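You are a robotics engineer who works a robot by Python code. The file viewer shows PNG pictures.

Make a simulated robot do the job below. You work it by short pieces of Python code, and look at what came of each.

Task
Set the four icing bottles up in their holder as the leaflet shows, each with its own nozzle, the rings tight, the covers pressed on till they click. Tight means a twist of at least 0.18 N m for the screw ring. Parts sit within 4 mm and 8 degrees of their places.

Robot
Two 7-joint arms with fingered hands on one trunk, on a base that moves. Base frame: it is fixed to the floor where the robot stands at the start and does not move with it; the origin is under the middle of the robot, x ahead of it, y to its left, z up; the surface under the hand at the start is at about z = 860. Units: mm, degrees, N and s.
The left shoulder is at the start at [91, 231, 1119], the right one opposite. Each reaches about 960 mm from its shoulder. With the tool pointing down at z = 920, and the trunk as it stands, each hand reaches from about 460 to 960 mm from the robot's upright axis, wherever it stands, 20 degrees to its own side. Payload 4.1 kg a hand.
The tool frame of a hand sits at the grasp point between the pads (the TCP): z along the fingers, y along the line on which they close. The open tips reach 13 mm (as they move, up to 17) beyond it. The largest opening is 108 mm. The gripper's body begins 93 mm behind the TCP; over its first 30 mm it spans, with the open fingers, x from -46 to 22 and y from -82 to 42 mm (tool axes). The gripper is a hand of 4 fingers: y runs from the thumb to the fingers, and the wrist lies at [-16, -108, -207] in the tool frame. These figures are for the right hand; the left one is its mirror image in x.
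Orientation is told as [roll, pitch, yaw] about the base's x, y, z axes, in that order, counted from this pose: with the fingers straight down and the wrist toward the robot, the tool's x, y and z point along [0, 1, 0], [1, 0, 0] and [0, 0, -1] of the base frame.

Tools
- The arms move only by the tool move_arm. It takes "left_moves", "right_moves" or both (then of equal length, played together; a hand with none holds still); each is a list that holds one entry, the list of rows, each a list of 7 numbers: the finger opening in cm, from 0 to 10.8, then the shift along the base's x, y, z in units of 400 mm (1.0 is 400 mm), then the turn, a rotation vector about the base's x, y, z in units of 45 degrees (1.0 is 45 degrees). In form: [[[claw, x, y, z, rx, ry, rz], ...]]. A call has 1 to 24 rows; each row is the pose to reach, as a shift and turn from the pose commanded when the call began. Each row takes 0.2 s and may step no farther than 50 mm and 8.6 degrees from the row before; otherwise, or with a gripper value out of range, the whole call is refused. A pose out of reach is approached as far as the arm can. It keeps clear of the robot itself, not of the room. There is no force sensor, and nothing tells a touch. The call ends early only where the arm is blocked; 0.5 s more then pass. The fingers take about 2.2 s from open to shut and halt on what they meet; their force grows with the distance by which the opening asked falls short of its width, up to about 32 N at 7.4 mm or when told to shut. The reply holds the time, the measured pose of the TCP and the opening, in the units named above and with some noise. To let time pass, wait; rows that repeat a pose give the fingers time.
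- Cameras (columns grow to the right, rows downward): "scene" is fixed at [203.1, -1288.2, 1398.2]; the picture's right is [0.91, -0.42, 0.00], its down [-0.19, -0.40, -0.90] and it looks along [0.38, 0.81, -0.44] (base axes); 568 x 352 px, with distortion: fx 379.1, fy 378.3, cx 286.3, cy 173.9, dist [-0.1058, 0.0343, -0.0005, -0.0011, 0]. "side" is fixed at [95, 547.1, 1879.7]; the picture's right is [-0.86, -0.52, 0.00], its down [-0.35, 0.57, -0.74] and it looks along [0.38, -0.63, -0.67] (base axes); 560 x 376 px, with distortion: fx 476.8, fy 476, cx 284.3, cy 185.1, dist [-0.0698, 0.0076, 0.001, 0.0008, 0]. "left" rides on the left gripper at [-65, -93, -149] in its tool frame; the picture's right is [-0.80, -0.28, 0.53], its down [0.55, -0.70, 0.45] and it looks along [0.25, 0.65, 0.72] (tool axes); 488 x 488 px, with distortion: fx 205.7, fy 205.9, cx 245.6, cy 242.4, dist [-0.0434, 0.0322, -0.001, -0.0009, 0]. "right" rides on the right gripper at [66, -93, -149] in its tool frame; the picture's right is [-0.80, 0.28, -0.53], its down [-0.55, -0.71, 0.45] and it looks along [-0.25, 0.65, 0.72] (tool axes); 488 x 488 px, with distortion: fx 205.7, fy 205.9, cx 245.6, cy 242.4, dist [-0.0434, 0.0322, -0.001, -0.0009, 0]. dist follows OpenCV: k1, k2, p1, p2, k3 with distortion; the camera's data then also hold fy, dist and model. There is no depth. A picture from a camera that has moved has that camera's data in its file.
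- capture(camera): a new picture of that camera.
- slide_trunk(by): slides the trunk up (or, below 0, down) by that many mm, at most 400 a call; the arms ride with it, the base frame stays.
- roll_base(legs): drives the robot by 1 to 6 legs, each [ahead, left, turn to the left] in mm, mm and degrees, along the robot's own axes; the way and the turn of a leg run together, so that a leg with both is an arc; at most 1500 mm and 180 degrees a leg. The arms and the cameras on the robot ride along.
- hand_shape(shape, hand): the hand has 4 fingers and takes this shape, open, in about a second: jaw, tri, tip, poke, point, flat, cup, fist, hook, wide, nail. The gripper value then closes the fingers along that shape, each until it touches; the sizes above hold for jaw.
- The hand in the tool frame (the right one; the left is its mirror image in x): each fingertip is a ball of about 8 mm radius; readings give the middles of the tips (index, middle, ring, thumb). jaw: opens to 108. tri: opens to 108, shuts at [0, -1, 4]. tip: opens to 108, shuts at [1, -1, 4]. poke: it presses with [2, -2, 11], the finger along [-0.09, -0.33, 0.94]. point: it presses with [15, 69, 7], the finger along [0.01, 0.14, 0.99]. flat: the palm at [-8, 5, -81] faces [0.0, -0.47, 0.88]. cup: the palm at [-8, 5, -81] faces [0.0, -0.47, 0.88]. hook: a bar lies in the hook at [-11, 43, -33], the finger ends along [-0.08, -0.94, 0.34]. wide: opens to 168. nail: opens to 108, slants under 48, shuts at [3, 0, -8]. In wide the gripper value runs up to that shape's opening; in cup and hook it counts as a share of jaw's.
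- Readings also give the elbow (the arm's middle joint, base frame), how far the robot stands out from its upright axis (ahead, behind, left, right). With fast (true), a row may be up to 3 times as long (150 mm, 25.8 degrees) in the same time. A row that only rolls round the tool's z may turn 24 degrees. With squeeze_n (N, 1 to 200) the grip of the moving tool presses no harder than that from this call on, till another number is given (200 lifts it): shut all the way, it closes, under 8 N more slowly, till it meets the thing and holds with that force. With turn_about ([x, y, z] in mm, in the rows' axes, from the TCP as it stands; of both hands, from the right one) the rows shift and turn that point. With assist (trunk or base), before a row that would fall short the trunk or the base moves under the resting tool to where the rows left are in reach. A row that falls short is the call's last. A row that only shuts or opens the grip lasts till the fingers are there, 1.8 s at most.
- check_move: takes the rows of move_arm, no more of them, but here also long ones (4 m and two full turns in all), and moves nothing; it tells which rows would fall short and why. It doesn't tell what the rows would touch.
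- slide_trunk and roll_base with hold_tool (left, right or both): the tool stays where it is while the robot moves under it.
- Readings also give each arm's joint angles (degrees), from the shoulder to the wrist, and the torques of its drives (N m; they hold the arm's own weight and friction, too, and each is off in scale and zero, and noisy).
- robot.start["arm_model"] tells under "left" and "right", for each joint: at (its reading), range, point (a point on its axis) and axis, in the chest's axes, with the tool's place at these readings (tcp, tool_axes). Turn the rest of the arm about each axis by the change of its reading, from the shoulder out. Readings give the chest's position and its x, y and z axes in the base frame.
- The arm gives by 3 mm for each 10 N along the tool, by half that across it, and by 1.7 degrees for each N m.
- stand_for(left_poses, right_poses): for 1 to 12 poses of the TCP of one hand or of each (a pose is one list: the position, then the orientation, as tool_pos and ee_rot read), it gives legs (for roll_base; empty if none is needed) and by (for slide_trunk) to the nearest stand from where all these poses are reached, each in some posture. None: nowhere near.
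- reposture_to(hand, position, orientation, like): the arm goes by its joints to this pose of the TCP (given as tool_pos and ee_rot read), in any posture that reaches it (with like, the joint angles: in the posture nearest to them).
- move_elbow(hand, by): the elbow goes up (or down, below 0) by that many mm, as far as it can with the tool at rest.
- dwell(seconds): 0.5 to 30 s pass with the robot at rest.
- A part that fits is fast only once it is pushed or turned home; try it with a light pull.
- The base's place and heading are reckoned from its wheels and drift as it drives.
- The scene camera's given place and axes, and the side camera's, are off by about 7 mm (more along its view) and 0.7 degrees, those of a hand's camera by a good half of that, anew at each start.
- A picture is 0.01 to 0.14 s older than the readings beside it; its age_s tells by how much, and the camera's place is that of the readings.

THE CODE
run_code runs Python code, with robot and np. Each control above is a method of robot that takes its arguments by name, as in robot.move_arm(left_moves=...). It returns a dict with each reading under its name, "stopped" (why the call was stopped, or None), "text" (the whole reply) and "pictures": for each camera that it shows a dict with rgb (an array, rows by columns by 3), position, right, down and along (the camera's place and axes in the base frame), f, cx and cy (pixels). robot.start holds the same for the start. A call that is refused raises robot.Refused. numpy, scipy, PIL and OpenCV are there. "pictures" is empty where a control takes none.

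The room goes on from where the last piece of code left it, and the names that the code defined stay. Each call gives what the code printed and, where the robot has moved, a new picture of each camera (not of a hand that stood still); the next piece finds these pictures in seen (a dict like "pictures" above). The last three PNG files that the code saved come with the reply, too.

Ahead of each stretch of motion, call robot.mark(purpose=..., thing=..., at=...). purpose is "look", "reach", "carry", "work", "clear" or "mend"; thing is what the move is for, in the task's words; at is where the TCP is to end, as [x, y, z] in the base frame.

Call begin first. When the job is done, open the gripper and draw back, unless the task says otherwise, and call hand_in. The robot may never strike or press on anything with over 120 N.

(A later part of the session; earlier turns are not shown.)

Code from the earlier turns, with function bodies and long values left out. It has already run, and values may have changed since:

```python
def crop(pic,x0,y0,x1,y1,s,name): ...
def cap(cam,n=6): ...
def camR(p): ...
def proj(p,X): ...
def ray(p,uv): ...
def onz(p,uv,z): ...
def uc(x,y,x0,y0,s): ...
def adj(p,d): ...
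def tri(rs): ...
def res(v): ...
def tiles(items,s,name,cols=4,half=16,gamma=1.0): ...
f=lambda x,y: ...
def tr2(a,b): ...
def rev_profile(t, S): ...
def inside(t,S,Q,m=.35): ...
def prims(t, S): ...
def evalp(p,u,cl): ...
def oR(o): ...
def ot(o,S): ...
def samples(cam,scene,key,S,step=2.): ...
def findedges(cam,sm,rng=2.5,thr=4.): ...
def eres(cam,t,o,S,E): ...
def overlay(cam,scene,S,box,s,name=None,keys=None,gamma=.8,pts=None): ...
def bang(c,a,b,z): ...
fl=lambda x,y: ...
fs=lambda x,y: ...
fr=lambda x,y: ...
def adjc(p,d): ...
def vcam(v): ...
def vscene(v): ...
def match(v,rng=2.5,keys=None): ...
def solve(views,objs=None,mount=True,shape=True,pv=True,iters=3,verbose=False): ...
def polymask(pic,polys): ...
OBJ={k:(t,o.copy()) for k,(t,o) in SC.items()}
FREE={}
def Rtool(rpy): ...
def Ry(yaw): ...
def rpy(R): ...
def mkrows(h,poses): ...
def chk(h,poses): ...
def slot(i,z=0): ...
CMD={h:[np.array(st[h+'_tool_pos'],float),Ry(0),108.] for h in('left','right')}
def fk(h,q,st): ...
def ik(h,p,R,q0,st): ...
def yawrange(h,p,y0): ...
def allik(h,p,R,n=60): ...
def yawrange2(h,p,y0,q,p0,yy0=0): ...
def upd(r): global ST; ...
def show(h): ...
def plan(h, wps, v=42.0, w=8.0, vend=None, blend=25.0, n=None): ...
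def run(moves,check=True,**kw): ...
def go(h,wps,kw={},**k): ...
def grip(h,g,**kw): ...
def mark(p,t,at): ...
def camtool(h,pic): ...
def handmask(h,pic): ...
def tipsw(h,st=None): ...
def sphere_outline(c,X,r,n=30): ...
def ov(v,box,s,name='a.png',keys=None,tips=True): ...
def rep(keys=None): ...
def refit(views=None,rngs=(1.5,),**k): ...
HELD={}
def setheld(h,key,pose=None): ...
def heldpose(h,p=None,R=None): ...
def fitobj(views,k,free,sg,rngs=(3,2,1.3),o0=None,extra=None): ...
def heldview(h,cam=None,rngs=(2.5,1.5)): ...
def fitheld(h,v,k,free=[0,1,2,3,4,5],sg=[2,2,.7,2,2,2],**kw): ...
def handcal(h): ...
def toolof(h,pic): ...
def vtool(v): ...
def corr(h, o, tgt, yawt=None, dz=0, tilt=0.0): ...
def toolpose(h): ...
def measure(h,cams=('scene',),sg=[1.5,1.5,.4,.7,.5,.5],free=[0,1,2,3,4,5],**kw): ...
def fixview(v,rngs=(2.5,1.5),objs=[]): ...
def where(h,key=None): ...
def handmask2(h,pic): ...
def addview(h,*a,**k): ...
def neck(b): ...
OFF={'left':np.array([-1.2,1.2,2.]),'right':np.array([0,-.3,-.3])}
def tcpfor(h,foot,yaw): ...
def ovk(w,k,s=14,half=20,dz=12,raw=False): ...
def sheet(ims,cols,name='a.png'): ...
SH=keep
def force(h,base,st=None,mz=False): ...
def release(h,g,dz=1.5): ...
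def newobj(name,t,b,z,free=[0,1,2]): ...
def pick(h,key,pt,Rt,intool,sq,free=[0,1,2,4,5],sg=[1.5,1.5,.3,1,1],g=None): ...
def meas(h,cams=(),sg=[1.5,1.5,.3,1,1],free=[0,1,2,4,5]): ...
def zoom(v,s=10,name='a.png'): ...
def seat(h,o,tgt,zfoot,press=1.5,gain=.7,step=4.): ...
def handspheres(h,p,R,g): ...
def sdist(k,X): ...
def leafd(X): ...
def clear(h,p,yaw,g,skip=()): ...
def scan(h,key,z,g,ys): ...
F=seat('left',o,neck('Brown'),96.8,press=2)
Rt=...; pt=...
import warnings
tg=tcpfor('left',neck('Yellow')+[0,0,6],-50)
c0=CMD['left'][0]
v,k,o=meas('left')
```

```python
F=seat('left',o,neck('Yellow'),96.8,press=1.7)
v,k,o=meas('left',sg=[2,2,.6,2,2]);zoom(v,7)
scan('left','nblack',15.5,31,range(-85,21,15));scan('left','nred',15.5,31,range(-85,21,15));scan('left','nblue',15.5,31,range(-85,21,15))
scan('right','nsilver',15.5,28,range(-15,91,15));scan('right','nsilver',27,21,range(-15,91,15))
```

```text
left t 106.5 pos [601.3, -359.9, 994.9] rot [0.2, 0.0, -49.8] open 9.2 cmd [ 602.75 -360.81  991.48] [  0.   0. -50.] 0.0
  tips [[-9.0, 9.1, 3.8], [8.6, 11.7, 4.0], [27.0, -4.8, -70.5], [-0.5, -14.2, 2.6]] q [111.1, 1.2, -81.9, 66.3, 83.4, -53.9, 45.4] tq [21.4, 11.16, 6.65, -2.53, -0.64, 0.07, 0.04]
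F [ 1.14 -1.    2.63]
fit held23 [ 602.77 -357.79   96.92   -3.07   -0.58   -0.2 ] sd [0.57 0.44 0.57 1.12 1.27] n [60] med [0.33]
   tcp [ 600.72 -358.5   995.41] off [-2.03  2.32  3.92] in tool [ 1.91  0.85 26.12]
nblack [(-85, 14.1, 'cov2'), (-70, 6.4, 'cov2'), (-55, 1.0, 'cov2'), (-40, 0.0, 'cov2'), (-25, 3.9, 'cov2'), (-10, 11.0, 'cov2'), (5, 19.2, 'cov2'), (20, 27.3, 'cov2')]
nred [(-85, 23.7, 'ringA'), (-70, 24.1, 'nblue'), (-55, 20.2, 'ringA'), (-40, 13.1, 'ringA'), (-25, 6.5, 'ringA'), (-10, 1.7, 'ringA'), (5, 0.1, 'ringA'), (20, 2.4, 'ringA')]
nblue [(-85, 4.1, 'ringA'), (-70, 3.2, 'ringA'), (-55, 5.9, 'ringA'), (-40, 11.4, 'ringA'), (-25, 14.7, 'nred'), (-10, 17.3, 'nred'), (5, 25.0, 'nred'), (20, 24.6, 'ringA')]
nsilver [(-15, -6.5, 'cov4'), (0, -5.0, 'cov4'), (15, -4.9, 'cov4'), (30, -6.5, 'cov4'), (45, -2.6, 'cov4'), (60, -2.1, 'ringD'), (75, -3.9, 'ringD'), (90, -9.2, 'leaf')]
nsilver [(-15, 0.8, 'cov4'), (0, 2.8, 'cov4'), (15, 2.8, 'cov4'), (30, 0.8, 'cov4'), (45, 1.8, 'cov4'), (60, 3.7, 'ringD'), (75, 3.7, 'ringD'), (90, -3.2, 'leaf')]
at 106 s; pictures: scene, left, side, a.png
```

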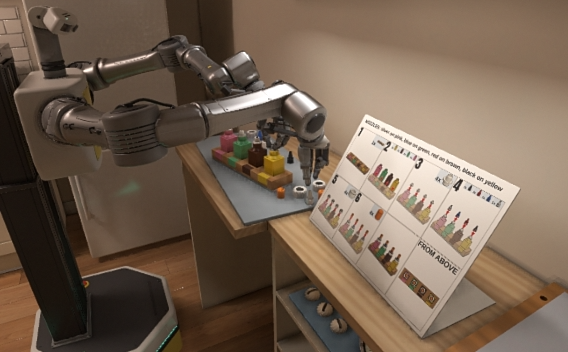

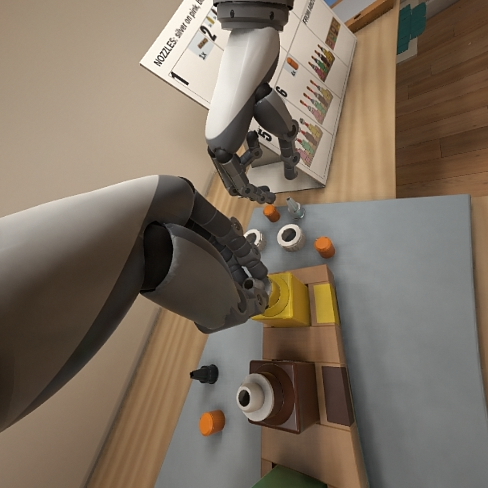

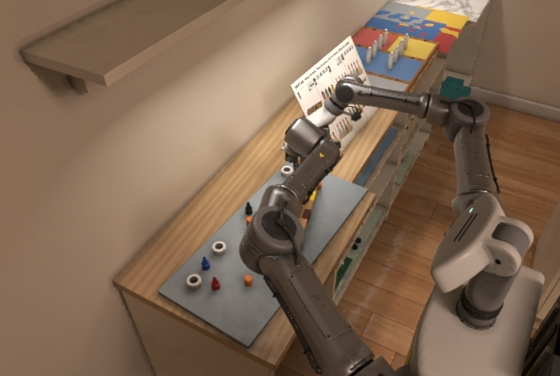

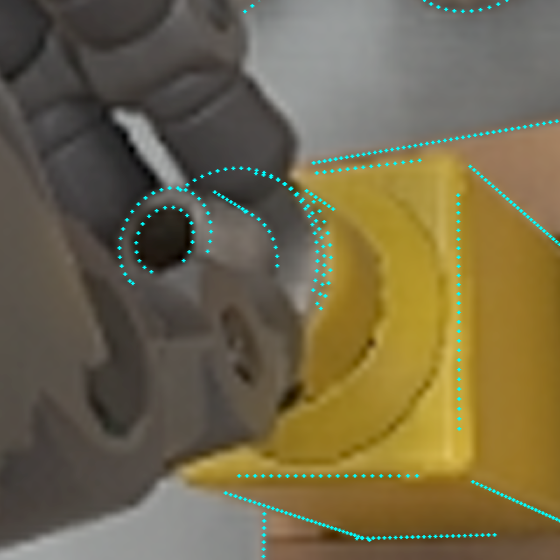

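```python
release('left',26)
newobj('InsY','ins','Yellow',96.5)
o=OBJ['nblack'][1];c0=CMD['left'][0];tg=np.r_[o[:2],SH['z0']+15.5]-OFF['left']
print(clear('left',tg,-8,31,['nblack']))
mark('reach','black nozzle',tg)
go('left',[(c0+[0,0,30],None,None),([tg[0]-20,tg[1]-20,1020],-15,31),(tg+[0,0,70],-8,31),(tg+[0,0,16],-8,31)],v=42,blend=18)
v,pt,Rt=where('left','nblack')
sd=refit([v],(1.5,));print([(k,OBJ[k][1][:3]) for k in('Pink','InsP','Green','InsG','Brown','InsB','Yellow','InsY')],SH['z0'])
pt,Rt=vtool(v);ov(v,(215,100,488,400),3.5)
```

```text
(13.5, 'cov2')
left t 110.9 pos [710.7, -245.7, 905.7] rot [-0.1, -0.1, -7.9] open 29.5 cmd [ 711.14 -247.2   902.28] [ 0.  0. -8.] 31.0
  tips [[-9.7, 23.7, 4.2], [8.5, 23.3, 3.2], [26.7, -8.4, -60.4], [1.8, -23.7, 2.8]] q [105.4, 3.9, -96.3, 64.8, 72.2, -61.6, 84.9] tq [25.19, 11.78, 6.63, -3.68, -1.27, 0.09, 0.08]
nblack in tool [-0.91 -0.6  34.16] tcp [ 710.23 -244.62  906.53] cmd [ 711.14 -247.2   902.28]
med res [0.23 0.31 0.25 0.24 0.2  0.21 0.21 0.2  0.24 0.21 0.19 0.22 0.24 0.31 0.31 0.26 0.27 0.3  0.33 0.33 0.3  0.32 0.35 0.24 0.33 0.2  0.22 0.21 0.26 0.25 0.26
 0.26 0.22 0.2  0.27 0.28 0.27 0.32 0.32 0.32 0.35 0.39 0.32 0.32 0.35]
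[('Pink', array([ 535.83, -134.64,    8.  ])), ('InsP', array([ 536.58, -134.82,   97.18])), ('Green', array([ 557.53, -209.03,    8.  ])), ('InsG', array([ 557.08, -208.69,   97.58])), ('Brown', array([ 579.31, -284.05,    8.  ])), ('InsB', array([ 579.29, -284.05,   96.9 ])), ('Yellow', array([ 602.39, -358.3 ,    8.  ])), ('InsY', array([ 602.71, -358.22,   96.5 ]))] 872.3031345695306
at 111 s; pictures: scene, left, side, a.png
```

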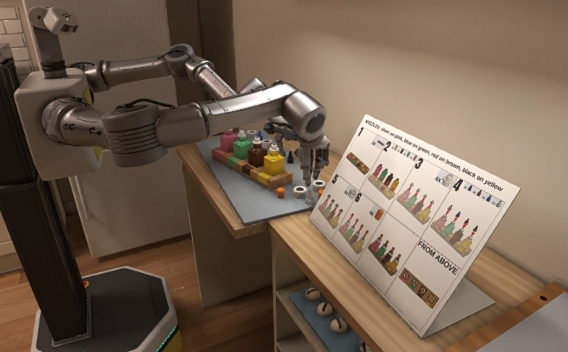

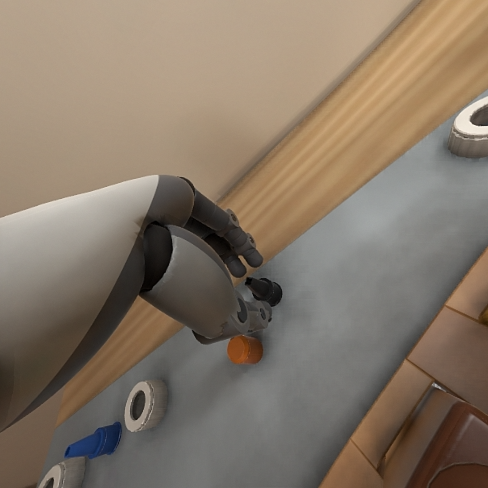

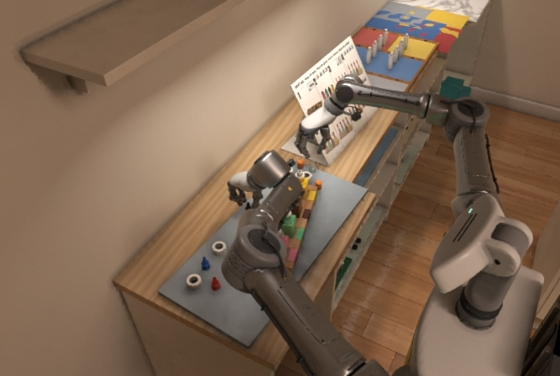

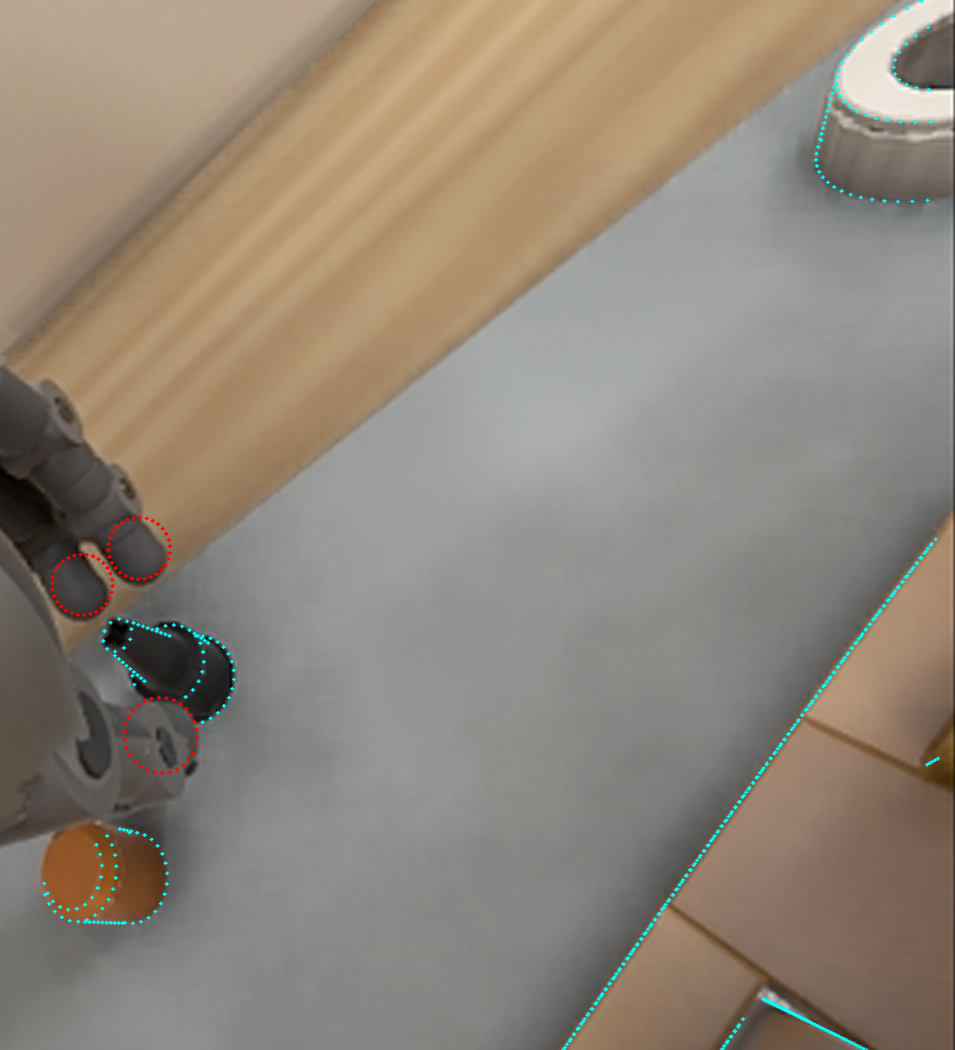

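```python
v,k=pick('left','nblack',pt,Rt,[.3,0,15.],6);a=zoom(v,7,None)
def spig(b): return np.r_[OBJ[b][1][:2],SH['z0']+OBJ[b][1][2]+SH['iH']]
tg=tcpfor('left',spig('InsY')+[0,0,6],-25)
mark('carry','black nozzle',tg-[0,0,19])
c0=CMD['left'][0]
go('left',[(c0+[0,0,80],None,None),([672,-300,1042],-14,None),(tg+[0,0,22],-25,None),(tg,None,None)],v=42,blend=20)
v,k,o=meas('left');print(spig('InsY'));sheet([a,zoom(v,7,None)],2)
```

```text
left t 112.6 pos [708.1, -248.3, 885.0] rot [-0.2, 0.0, -7.9] open 15.6 cmd [ 710.23 -248.18  883.4 ] [ 0.  0. -8.] 0
  tips [[-8.7, 12.5, 4.0], [9.0, 15.9, 4.1], [26.7, -8.4, -60.4], [0.6, -18.0, 2.5]] q [103.7, 3.2, -97.1, 64.8, 70.3, -60.9, 86.2] tq [25.01, 10.71, 6.79, -3.68, -1.01, -0.05, 0.01]
fit held24 [ 708.43 -244.77   -0.01    0.      0.84    0.88] sd [0.34 0.17 0.29 0.51 0.76] n [77] med [0.45]
in tool [ 1.27  0.53 13.51] moved [-0.7   0.88]
left t 115.1 pos [600.7, -359.3, 1015.1] rot [-0.2, 0.1, -25.0] open 12.9 cmd [ 603.39 -360.84 1012.52] [  0.   0. -25.] 0.0
  tips [[-10.2, 12.3, 3.7], [10.1, 13.1, 4.1], [26.6, -5.0, -71.3], [0.5, -16.1, 3.0]] q [119.7, -1.8, -88.9, 64.4, 84.4, -61.3, 73.1] tq [21.13, 15.29, 6.45, -4.86, -1.28, 0.22, 0.08]
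fit held25 [ 600.54 -357.45  127.55  -17.15    2.13    0.49] sd [0.33 0.16 0.29 0.41 0.82] n [68] med [0.33]
   tcp [ 599.96 -358.88 1013.44] off [-3.43  1.96  0.92] in tool [ 1.56 -0.03 13.58]
[ 602.71 -358.22  994.61]
at 115 s; pictures: scene, left, side, a.png
```

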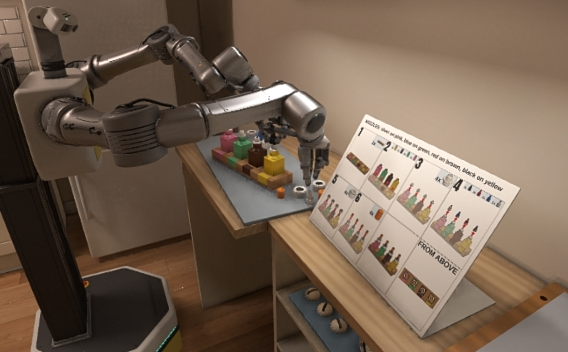

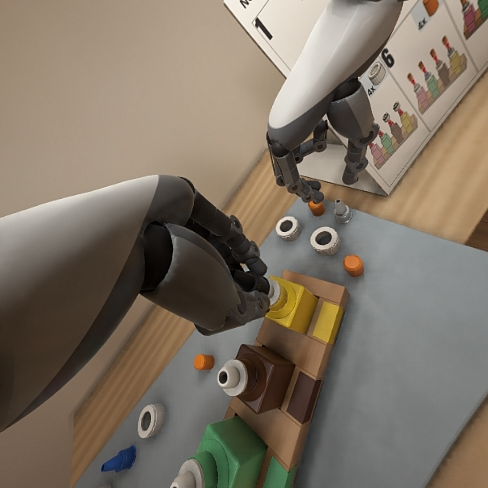

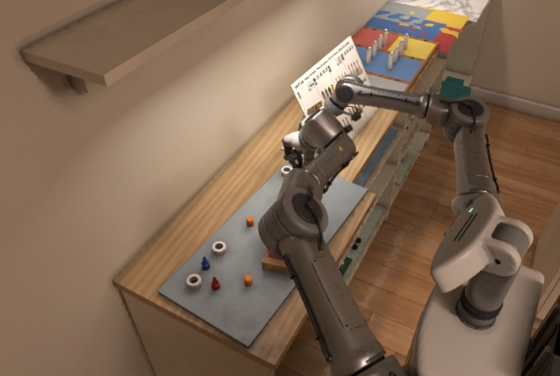

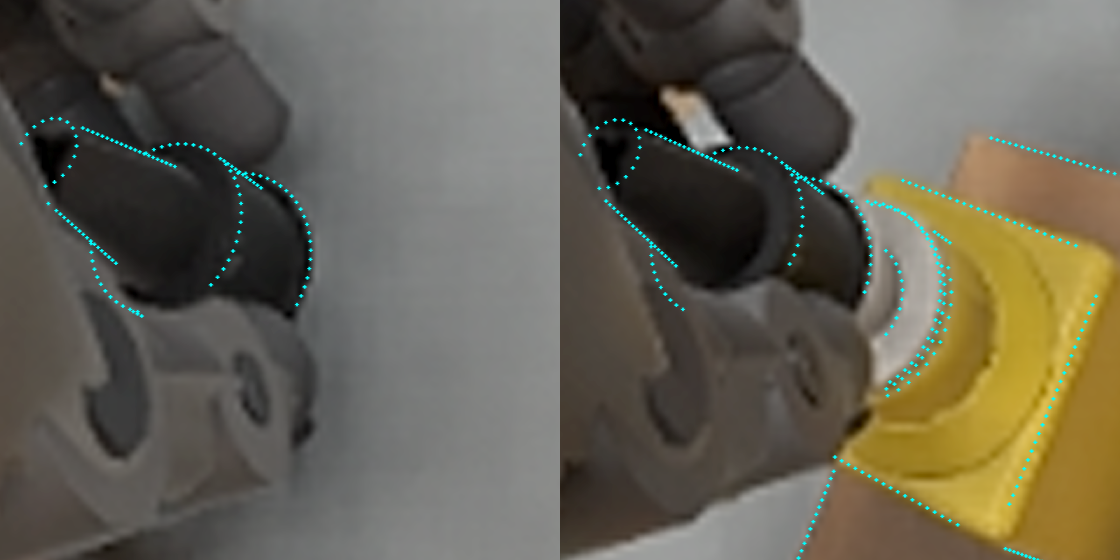

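```python
FREE['InsY']=[0,1];OBJ['InsY'][1][2]=97.;match(v,1.5);solve([v],objs=['InsY'],mount=False,shape=False,pv=False);print(OBJ['InsY'][1])
tgt=(spig('InsY')+neck('Yellow'))/2
F=seat('left',o,tgt,118,press=0,gain=.75,step=3)
v,k,o=meas('left',sg=[1.5,1.5,.5,1.5,1.5]);print(tgt);zoom(v,7)
```

```text
[ 603.16 -358.93   97.      0.      0.      0.  ]
left t 116.6 pos [603.2, -359.5, 1004.0] rot [-0.3, 0.1, -25.0] open 13.1 cmd [ 605.07 -361.71 1002.97] [  0.   0. -25.] 0.0
  tips [[-10.2, 12.3, 3.7], [10.1, 13.1, 4.1], [26.6, -5.0, -71.3], [0.5, -16.1, 3.0]] q [118.8, -2.2, -89.4, 64.3, 83.5, -60.8, 73.5] tq [21.65, 15.07, 6.33, -4.81, -1.19, 0.19, 0.04]
F [ 0.51 -0.37 -0.03]
fit held26 [ 602.75 -358.37  117.4   -17.14    1.79    0.64] sd [0.42 0.15 0.46 0.42 1.  ] n [69] med [0.34]
   tcp [ 602.07 -359.62 1003.2 ] off [-3.    2.1   0.23] in tool [ 1.45  0.12 13.49]
[ 602.77 -358.61  987.  ]
at 117 s; pictures: scene, left, side, a.png
```

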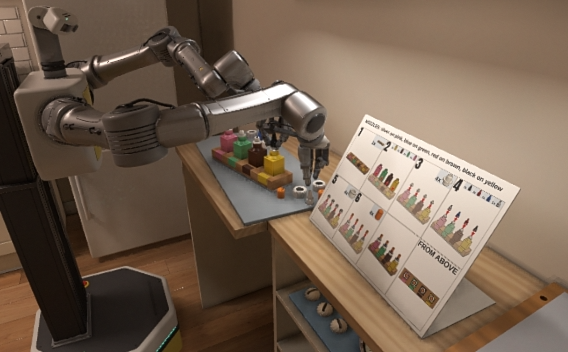

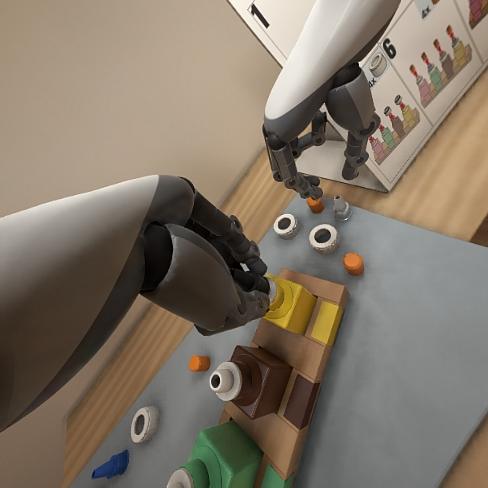

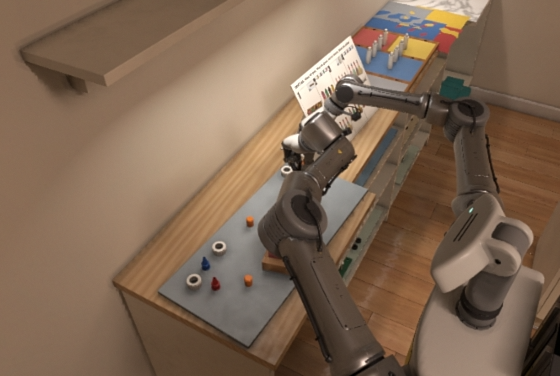

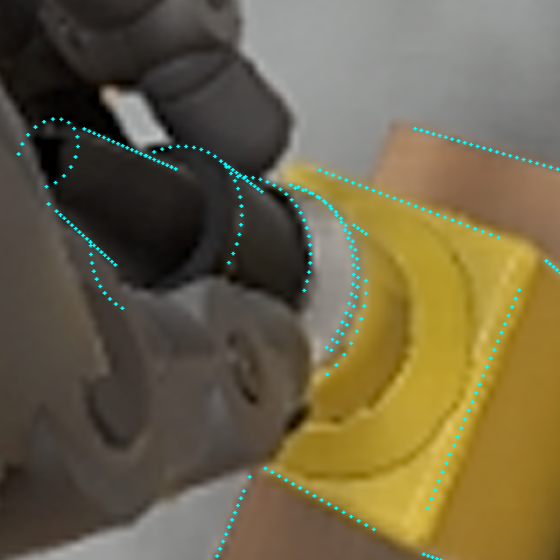

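```python
mark('work','black nozzle',CMD['left'][0]+[0,0,-8])
F=seat('left',o,tgt,109.2,press=2.2,gain=.5,step=4)
v,k,o=meas('left',sg=[1.5,1.5,.5,1.5,1.5]);zoom(v,7)
```

```text
left t 117.9 pos [603.4, -360.0, 995.3] rot [-0.3, 0.1, -25.0] open 13.3 cmd [ 605.08 -361.84  992.57] [  0.   0. -25.] 0.0
  tips [[-10.2, 12.3, 3.7], [10.1, 13.1, 4.1], [26.6, -5.0, -71.3], [0.5, -16.1, 3.0]] q [118.1, -2.7, -89.8, 64.1, 82.8, -60.3, 73.9] tq [20.45, 13.11, 5.85, -4.19, -0.95, 0.2, 0.1]
F [-0.4   0.98  2.74]
fit held27 [ 604.66 -359.15  109.04  -17.12    0.67    0.98] sd [0.42 0.17 0.46 0.46 0.91] n [65] med [0.26]
   tcp [ 603.15 -360.2   994.86] off [-1.93  1.63  2.3 ] in tool [ 1.62  0.94 13.52]
at 118 s; pictures: scene, left, side, a.png
```

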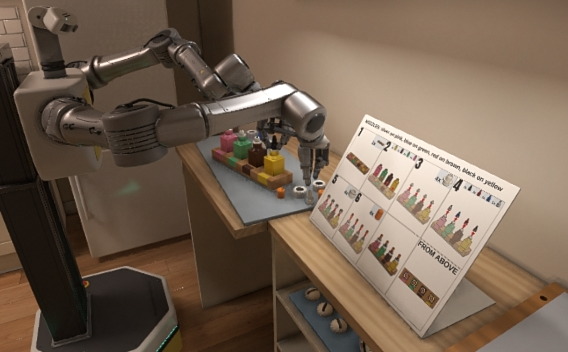

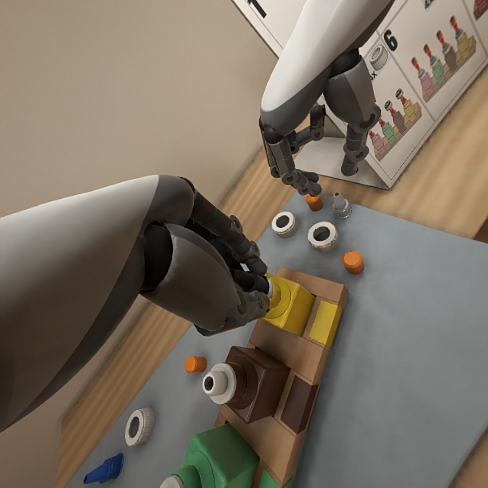

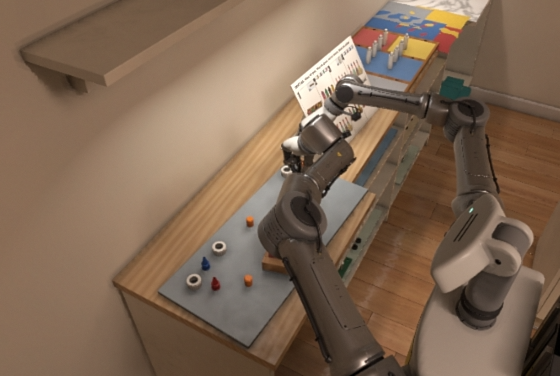

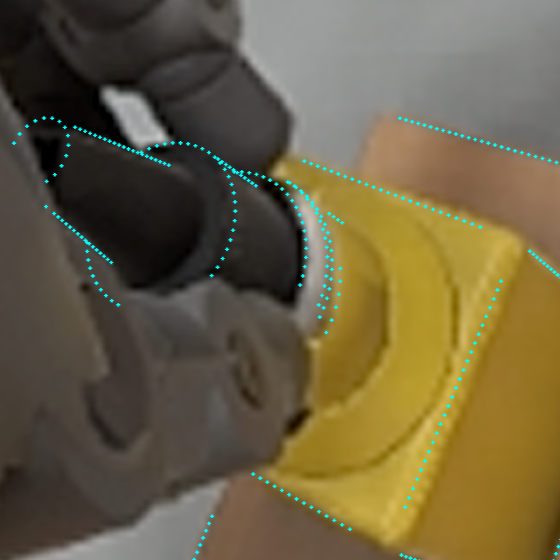

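```python
release('left',30)
newobj('NozY','noz','InsY',109.2)
o=OBJ['nred'][1];c0=CMD['left'][0];tg=np.r_[o[:2],SH['z0']+15.5]-OFF['left']
print(clear('left',tg,-55,31,['nred']))
mark('reach','red nozzle',tg)
go('left',[(c0+[0,0,68],None,None),([tg[0],-60,1040],-48,31),(tg+[0,0,85],-55,31),(tg+[0,0,16],-55,31)],v=44,blend=18)
v,pt,Rt=where('left','nred')
vs=addview('scene',keys=['hold','Pink','Green','Brown','Yellow','InsP','InsG','InsB','InsY','NozY'],n=4,store=False);ov(vs,(215,110,320,200),9)
```

```text
(20.5, 'ringA')
left t 123.6 pos [630.3, 21.0, 901.3] rot [-0.1, 0.1, -55.2] open 31.3 cmd [631.08  18.49 902.2 ] [  0.   0. -55.] 31.0
  tips [[-10.0, 22.3, 3.3], [10.0, 22.8, 3.9], [27.7, -8.1, -59.2], [1.2, -24.0, 3.6]] q [92.5, 53.0, -91.5, 114.6, 73.4, -39.4, 35.9] tq [23.92, 5.88, 9.84, -2.0, -0.87, 0.54, 0.03]
nred in tool [-0.12  1.03 29.49] tcp [628.88  21.13 901.79] cmd [631.08  18.49 902.2 ]
at 124 s; pictures: scene, left, side, a.png
```

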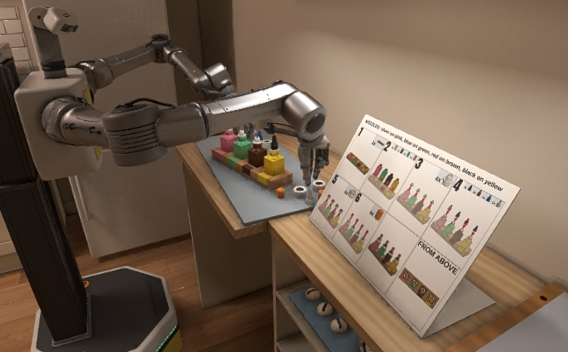

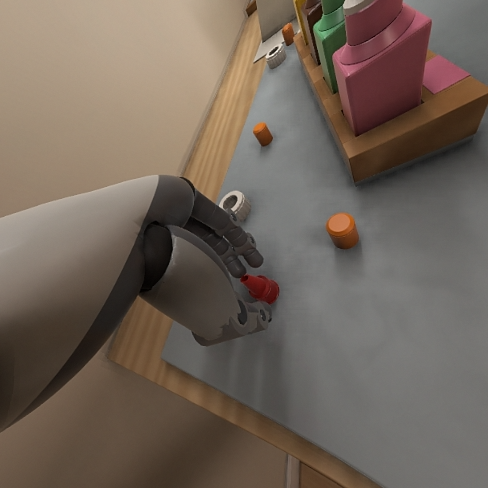

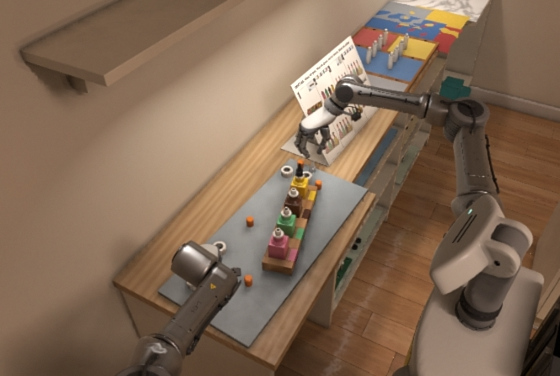

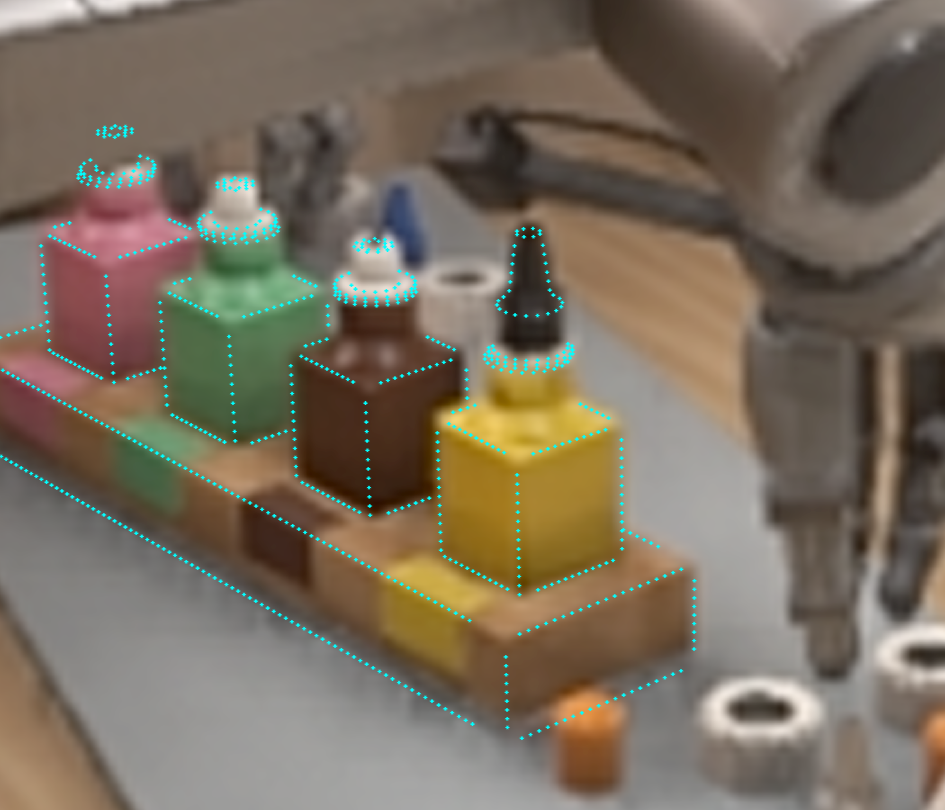

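```python
v,k=pick('left','nred',pt,Rt,[.3,0,14.5],6);a=zoom(v,7,None)
tgt=(spig('InsB')+np.r_[neck('Brown')[:2],spig('InsB')[2]])/2
tg=tcpfor('left',tgt+[0,0,6],-30);print(clear('left',tg-[0,0,20],-30,30,['InsB','Brown']))
mark('carry','red nozzle',tg-[0,0,19])
c0=CMD['left'][0]
go('left',[(c0+[0,0,80],None,None),([625,-90,1040],-45,None),([610,-240,1042],-32,None),(tg+[0,0,22],-30,None),(tg,None,None)],v=44,blend=20)
v,k,o=meas('left');print(tgt);sheet([a,zoom(v,7,None)],2)
```

```text
left t 125.7 pos [630.2, 19.3, 888.4] rot [-0.1, 0.1, -55.2] open 15.4 cmd [631.33  17.39 887.22] [  0.   0. -55.] 0
  tips [[-9.6, 12.0, 4.0], [9.8, 12.6, 3.7], [26.7, -8.1, -62.3], [-0.1, -17.6, 3.0]] q [91.0, 52.1, -91.8, 114.2, 71.1, -39.1, 36.9] tq [23.35, 6.46, 9.85, -1.45, -1.0, 0.6, 0.09]
fit held28 [629.46  19.91   0.05   0.     1.4    0.39] sd [0.3  0.23 0.29 0.44 0.63] n [74] med [0.26]
in tool [ 0.88 -1.45 15.74] moved [ 0.08 -0.28]
(30.2, 'NozY')
left t 128.8 pos [579.5, -286.4, 1015.6] rot [0.2, 0.0, -29.9] open 12.7 cmd [ 581.81 -287.24 1015.15] [  0.   0. -30.] 0.0
  tips [[-9.6, 11.4, 5.5], [9.2, 13.2, 4.1], [26.9, -3.7, -71.4], [0.6, -16.8, 2.8]] q [117.3, 12.6, -88.7, 87.8, 77.9, -60.2, 78.8] tq [21.65, 12.85, 8.24, -4.5, -1.21, 0.2, 0.04]
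fit held29 [ 579.02 -285.47  128.11   25.26    2.22    1.61] sd [0.32 0.17 0.29 0.4  0.65] n [74] med [0.44]
   tcp [ 579.66 -287.08 1016.12] off [-2.15  0.16  0.97] in tool [ 1.02 -1.34 15.71]
[ 579.3  -284.05  995.01]
at 129 s; pictures: scene, left, side, a.png
```

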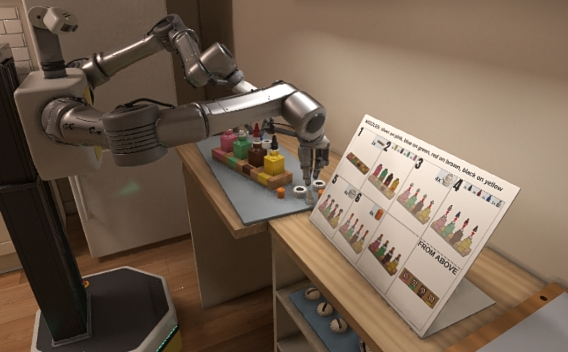

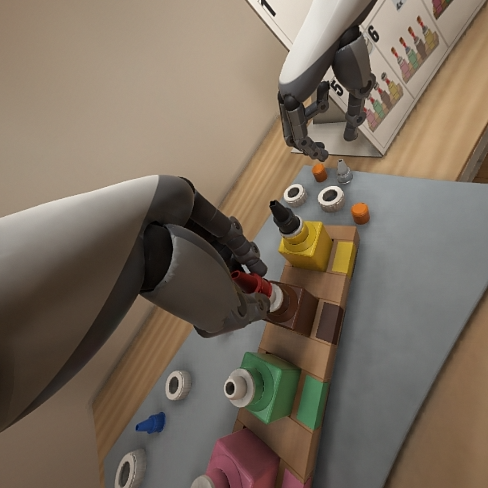

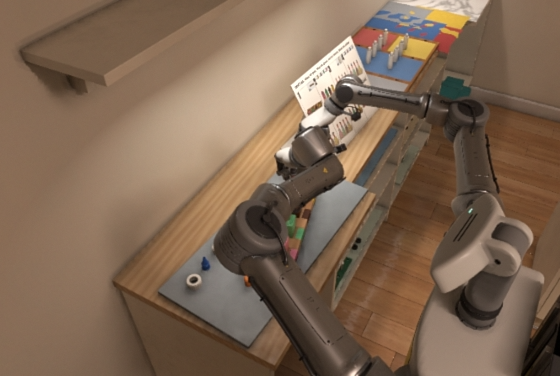

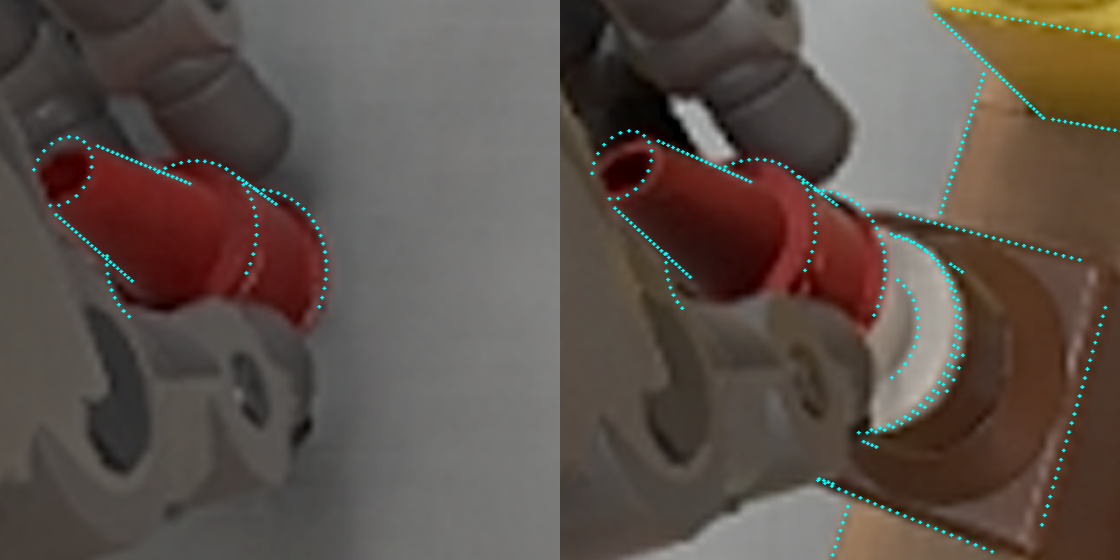

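```python
F=seat('left',o,o[:2]+[.4,.3],109.2,press=2.,gain=1,step=3.5)
v,k,o=meas('left',sg=[1.5,1.5,.5,1.5,1.5]);zoom(v,7)
if o[2]<110.5 and F[2]<8 and HELD['left']['p'][2]>14:
    release('left',30)
    newobj('NozB','noz','InsB',109.2)
    o=OBJ['nblue'][1];c0=CMD['left'][0];tg=np.r_[o[:2],SH['z0']+15.5]-OFF['left']
    print(clear('left',tg,-15,31,['nblue']))
    mark('reach','blue nozzle',tg)
    go('left',[(c0+[0,0,66],None,None),([tg[0]-25,-80,1035],-20,31),(tg+[0,0,85],-15,31),(tg+[0,0,16],-15,31)],v=44,blend=18)
    v,pt,Rt=where('left','nblue')
```

```text
left t 130.7 pos [581.4, -285.2, 997.6] rot [0.1, -0.1, -29.9] open 12.6 cmd [ 582.21 -286.94  994.24] [  0.   0. -30.] 0.0
  tips [[-9.6, 11.4, 5.5], [9.5, 12.3, 4.2], [26.9, -3.7, -71.4], [0.6, -16.8, 2.8]] q [115.6, 12.2, -89.8, 88.6, 75.4, -59.4, 80.4] tq [19.76, 10.19, 6.45, -3.47, -0.4, -0.13, -0.06]
F [ 0.89 -1.12  4.77]
fit held30 [ 579.84 -284.28  109.86   25.24    0.62    2.43] sd [0.41 0.15 0.47 0.38 0.76] n [66] med [0.28]
   tcp [ 580.41 -285.78  997.54] off [-1.8   1.16  3.3 ] in tool [ 0.97 -1.26 15.38]
(24.1, 'ringB')
left t 135.2 pos [688.8, -18.1, 904.2] rot [0.0, 0.2, -15.1] open 31.6 cmd [692.69 -18.95 902.2 ] [  0.   0. -15.] 31.0
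  tips [[-10.2, 22.7, 4.0], [8.5, 23.1, 3.9], [26.7, -6.5, -60.6], [0.6, -23.5, 2.9]] q [100.0, 40.1, -99.6, 105.3, 58.9, -55.6, 86.4] tq [25.59, 6.95, 9.43, -2.85, -1.18, 0.09, 0.08]
nblue in tool [ 1.13  2.67 32.35] tcp [688.27 -17.66 904.67] cmd [692.69 -18.95 902.2 ]
at 135 s; pictures: scene, left, side, a.png
```

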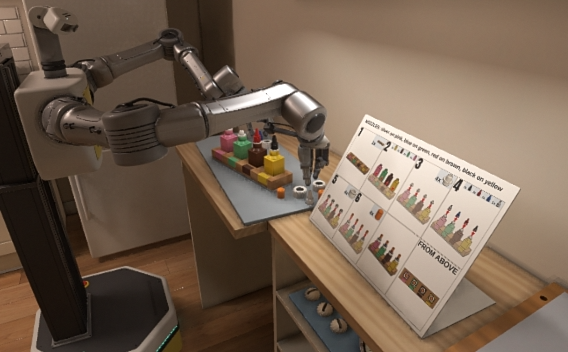

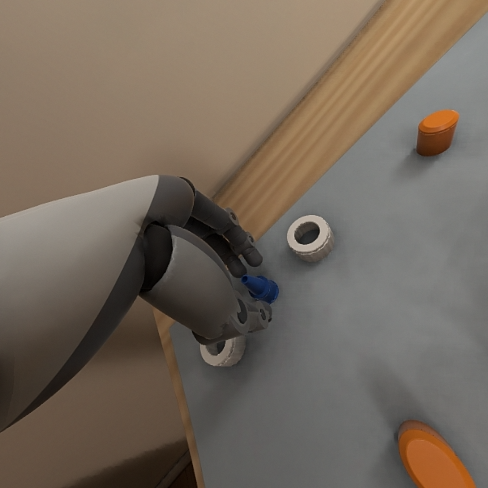

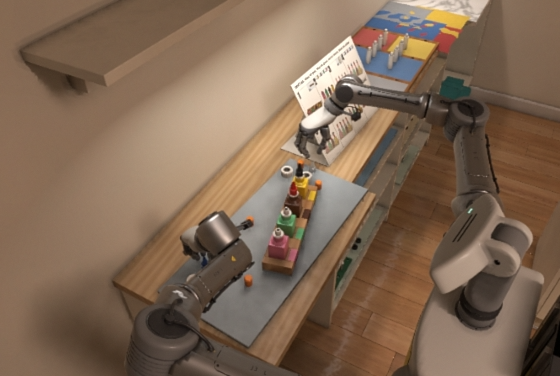

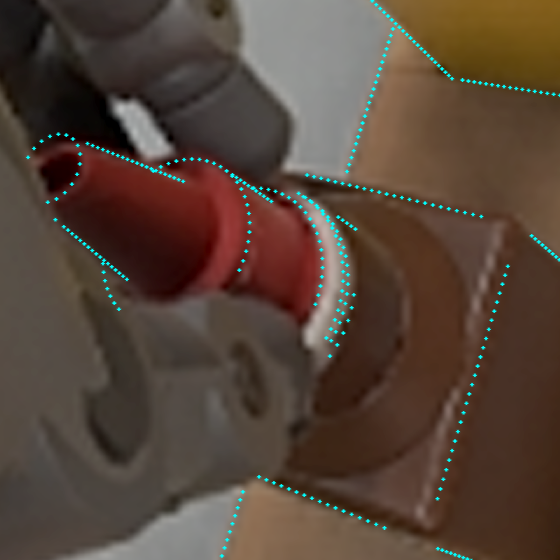

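```python
v,k=pick('left','nblue',pt,Rt,[.5,.8,14.5],6);a=zoom(v,7,None)
tgt=np.r_[(spig('InsG')[:2]+neck('Green')[:2])/2,spig('InsB')[2]]
tg=tcpfor('left',tgt+[0,0,6],-20);print(clear('left',tg-[0,0,20],-20,30,['InsG','Green']))
mark('carry','blue nozzle',tg-[0,0,19])
c0=CMD['left'][0]
go('left',[(c0+[0,0,80],None,None),([635,-130,1040],-18,None),(tg+[0,0,24],-20,None),(tg,None,None)],v=44,blend=20)
v,k,o=meas('left');print(tgt);sheet([a,zoom(v,7,None)],2)
```

```text
left t 137.3 pos [690.6, -16.8, 887.3] rot [0.0, 0.1, -15.1] open 16.8 cmd [694.58 -18.82 884.34] [  0.   0. -15.] 0
  tips [[-8.8, 14.8, 4.2], [9.1, 13.3, 4.3], [27.0, -7.3, -60.6], [-0.2, -16.4, 2.4]] q [98.0, 39.5, -100.0, 104.7, 56.5, -55.1, 87.2] tq [25.57, 7.54, 9.04, -2.22, -0.93, -0.03, 0.02]
fit held31 [689.49 -18.07   0.08   0.     0.75   0.37] sd [0.31 0.14 0.29 0.38 0.65] n [79] med [0.3]
in tool [-0.87 -0.08 13.91] moved [-1.5  -0.82]
(36.2, 'NozB')
left t 140.0 pos [556.9, -207.2, 1014.3] rot [-0.2, -0.1, -20.1] open 15.0 cmd [ 559.38 -209.77 1013.31] [  0.   0. -20.] 0.0
  tips [[-8.9, 14.0, 4.1], [9.2, 11.6, 3.5], [27.2, -4.3, -71.4], [-0.2, -16.4, 2.4]] q [117.5, 22.9, -90.5, 105.5, 73.7, -66.0, 95.5] tq [21.2, 10.99, 8.66, -4.69, -1.15, -0.07, 0.03]
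fit held32 [ 556.02 -208.54  128.61   -4.98    0.52    1.2 ] sd [0.32 0.14 0.29 0.36 0.64] n [79] med [0.33]
   tcp [ 556.65 -207.64 1014.71] off [-2.73  2.13  1.4 ] in tool [-1.03 -0.32 13.8 ]
[ 557.31 -208.86  995.01]
at 140 s; pictures: scene, left, side, a.png
```

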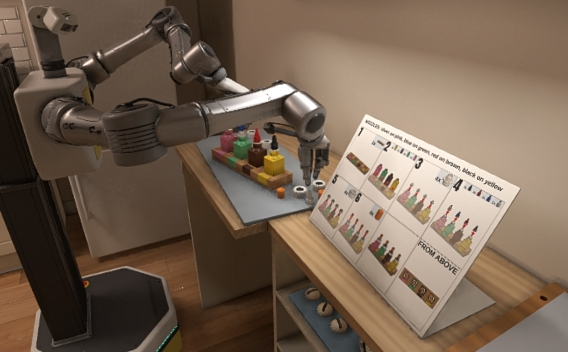

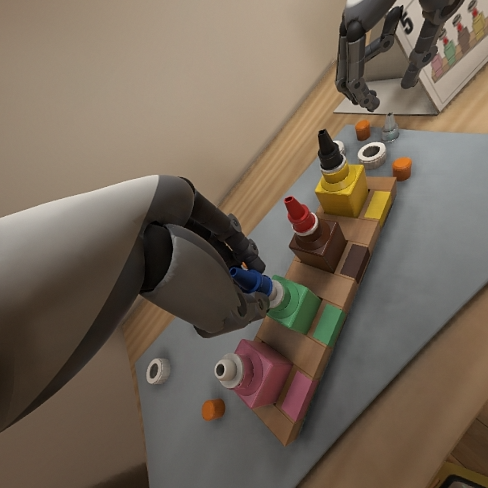

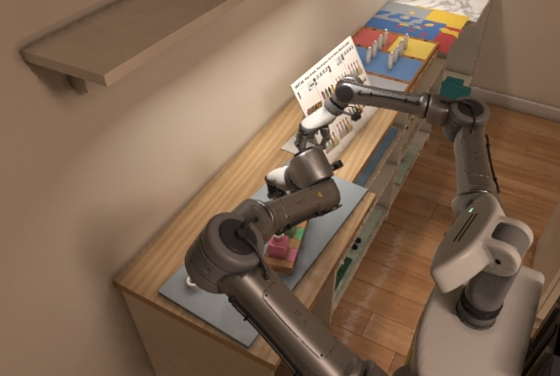

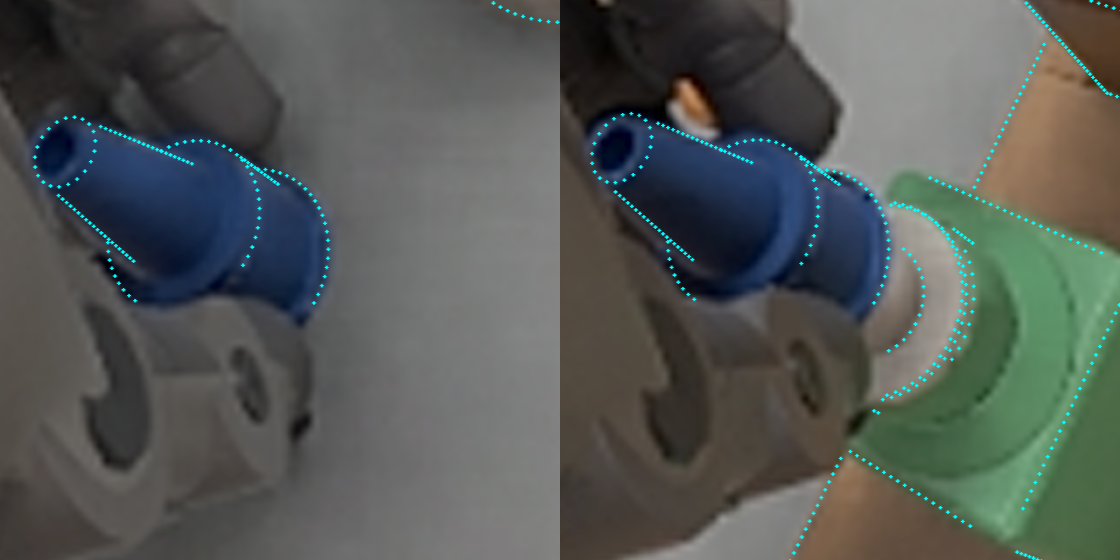

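```python
F=seat('left',o,tgt,109.2,press=1.8,gain=.7,step=3.5)
v,k,o=meas('left',sg=[1.5,1.5,.5,1.5,1.5]);zoom(v,7)
scan('left','ringA',14.7,48,range(-30,101,20));scan('left','ringB',14.7,48,range(-30,101,20))
for b in ('Pink','Green','Brown','Yellow'):
    print(b,[(y,)+clear('left',np.r_[OBJ[b][1][:2],980.5],y,48,[b,'Ins'+b[0],'Noz'+b[0]]) for y in range(-180,121,30)])
```

```text
left t 142.1 pos [558.2, -208.8, 995.9] rot [-0.2, -0.2, -20.1] open 14.6 cmd [ 560.28 -210.    992.1 ] [  0.   0. -20.] 0.0
  tips [[-8.9, 14.0, 4.1], [10.6, 11.2, 3.0], [27.2, -4.3, -71.4], [-0.2, -16.4, 2.4]] q [115.8, 22.0, -91.6, 105.6, 71.0, -65.6, 96.9] tq [18.77, 8.92, 6.19, -3.59, -0.48, -0.18, -0.05]
F [-0.89  0.02  5.86]
fit held33 [ 557.07 -209.76  109.85   -4.98    0.23    1.87] sd [0.37 0.14 0.46 0.38 0.72] n [81] med [0.28]
   tcp [ 558.21 -208.81  995.81] off [-2.08  1.19  3.7 ] in tool [-1.25 -0.84 13.65]
ringA [(-30, 69.3, 'ringB'), (-10, 82.0, 'ringB'), (10, 78.5, 'cov1'), (30, 69.5, 'cov1'), (50, 69.8, 'cov1'), (70, 61.6, 'ringB'), (90, 52.6, 'ringB')]
ringB [(-30, 41.4, 'InsP'), (-10, 35.2, 'InsP'), (10, 50.5, 'InsG'), (30, 63.6, 'InsP'), (50, 64.2, 'ringA'), (70, 56.5, 'ringA'), (90, 55.6, 'ringA')]
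Pink [(-180, 40.7, 'Green'), (-150, 36.5, 'Green'), (-120, 25.3, 'Green'), (-90, 17.6, 'InsG'), (-60, 17.6, 'InsG'), (-30, 24.9, 'Green'), (0, 35.4, 'Green'), (30, 48.2, 'Green'), (60, 33.1, 'Green'), (90, 21.6, 'InsG'), (120, 15.4, 'InsG')]
Green [(-180, 35.1, 'Pink'), (-150, 33.3, 'NozB'), (-120, 21.8, 'NozB'), (-90, 15.6, 'NozB'), (-60, 15.5, 'NozB'), (-30, 25.5, 'Brown'), (0, 36.1, 'Brown'), (30, 36.8, 'Pink'), (60, 25.6, 'Pink'), (90, 17.1, 'NozB'), (120, 6.7, 'NozB')]
Brown [(-180, 35.9, 'Green'), (-150, 34.4, 'NozY'), (-120, 22.4, 'NozY'), (-90, 16.3, 'NozY'), (-60, 16.0, 'NozY'), (-30, 25.4, 'Yellow'), (0, 36.0, 'Yellow'), (30, 37.0, 'Green'), (60, 25.8, 'Green'), (90, 18.7, 'NozY'), (120, 6.7, 'NozY')]
Yellow [(-180, 35.6, 'Brown'), (-150, 48.6, 'Brown'), (-120, 33.4, 'Brown'), (-90, 17.7, 'NozB'), (-60, 6.0, 'NozB'), (-30, 27.6, 'NozB'), (0, 38.8, 'NozB'), (30, 33.5, 'NozB'), (60, 21.5, 'NozB'), (90, 15.4, 'NozB'), (120, 15.2, 'NozB')]
at 142 s; pictures: scene, left, side, a.png
```

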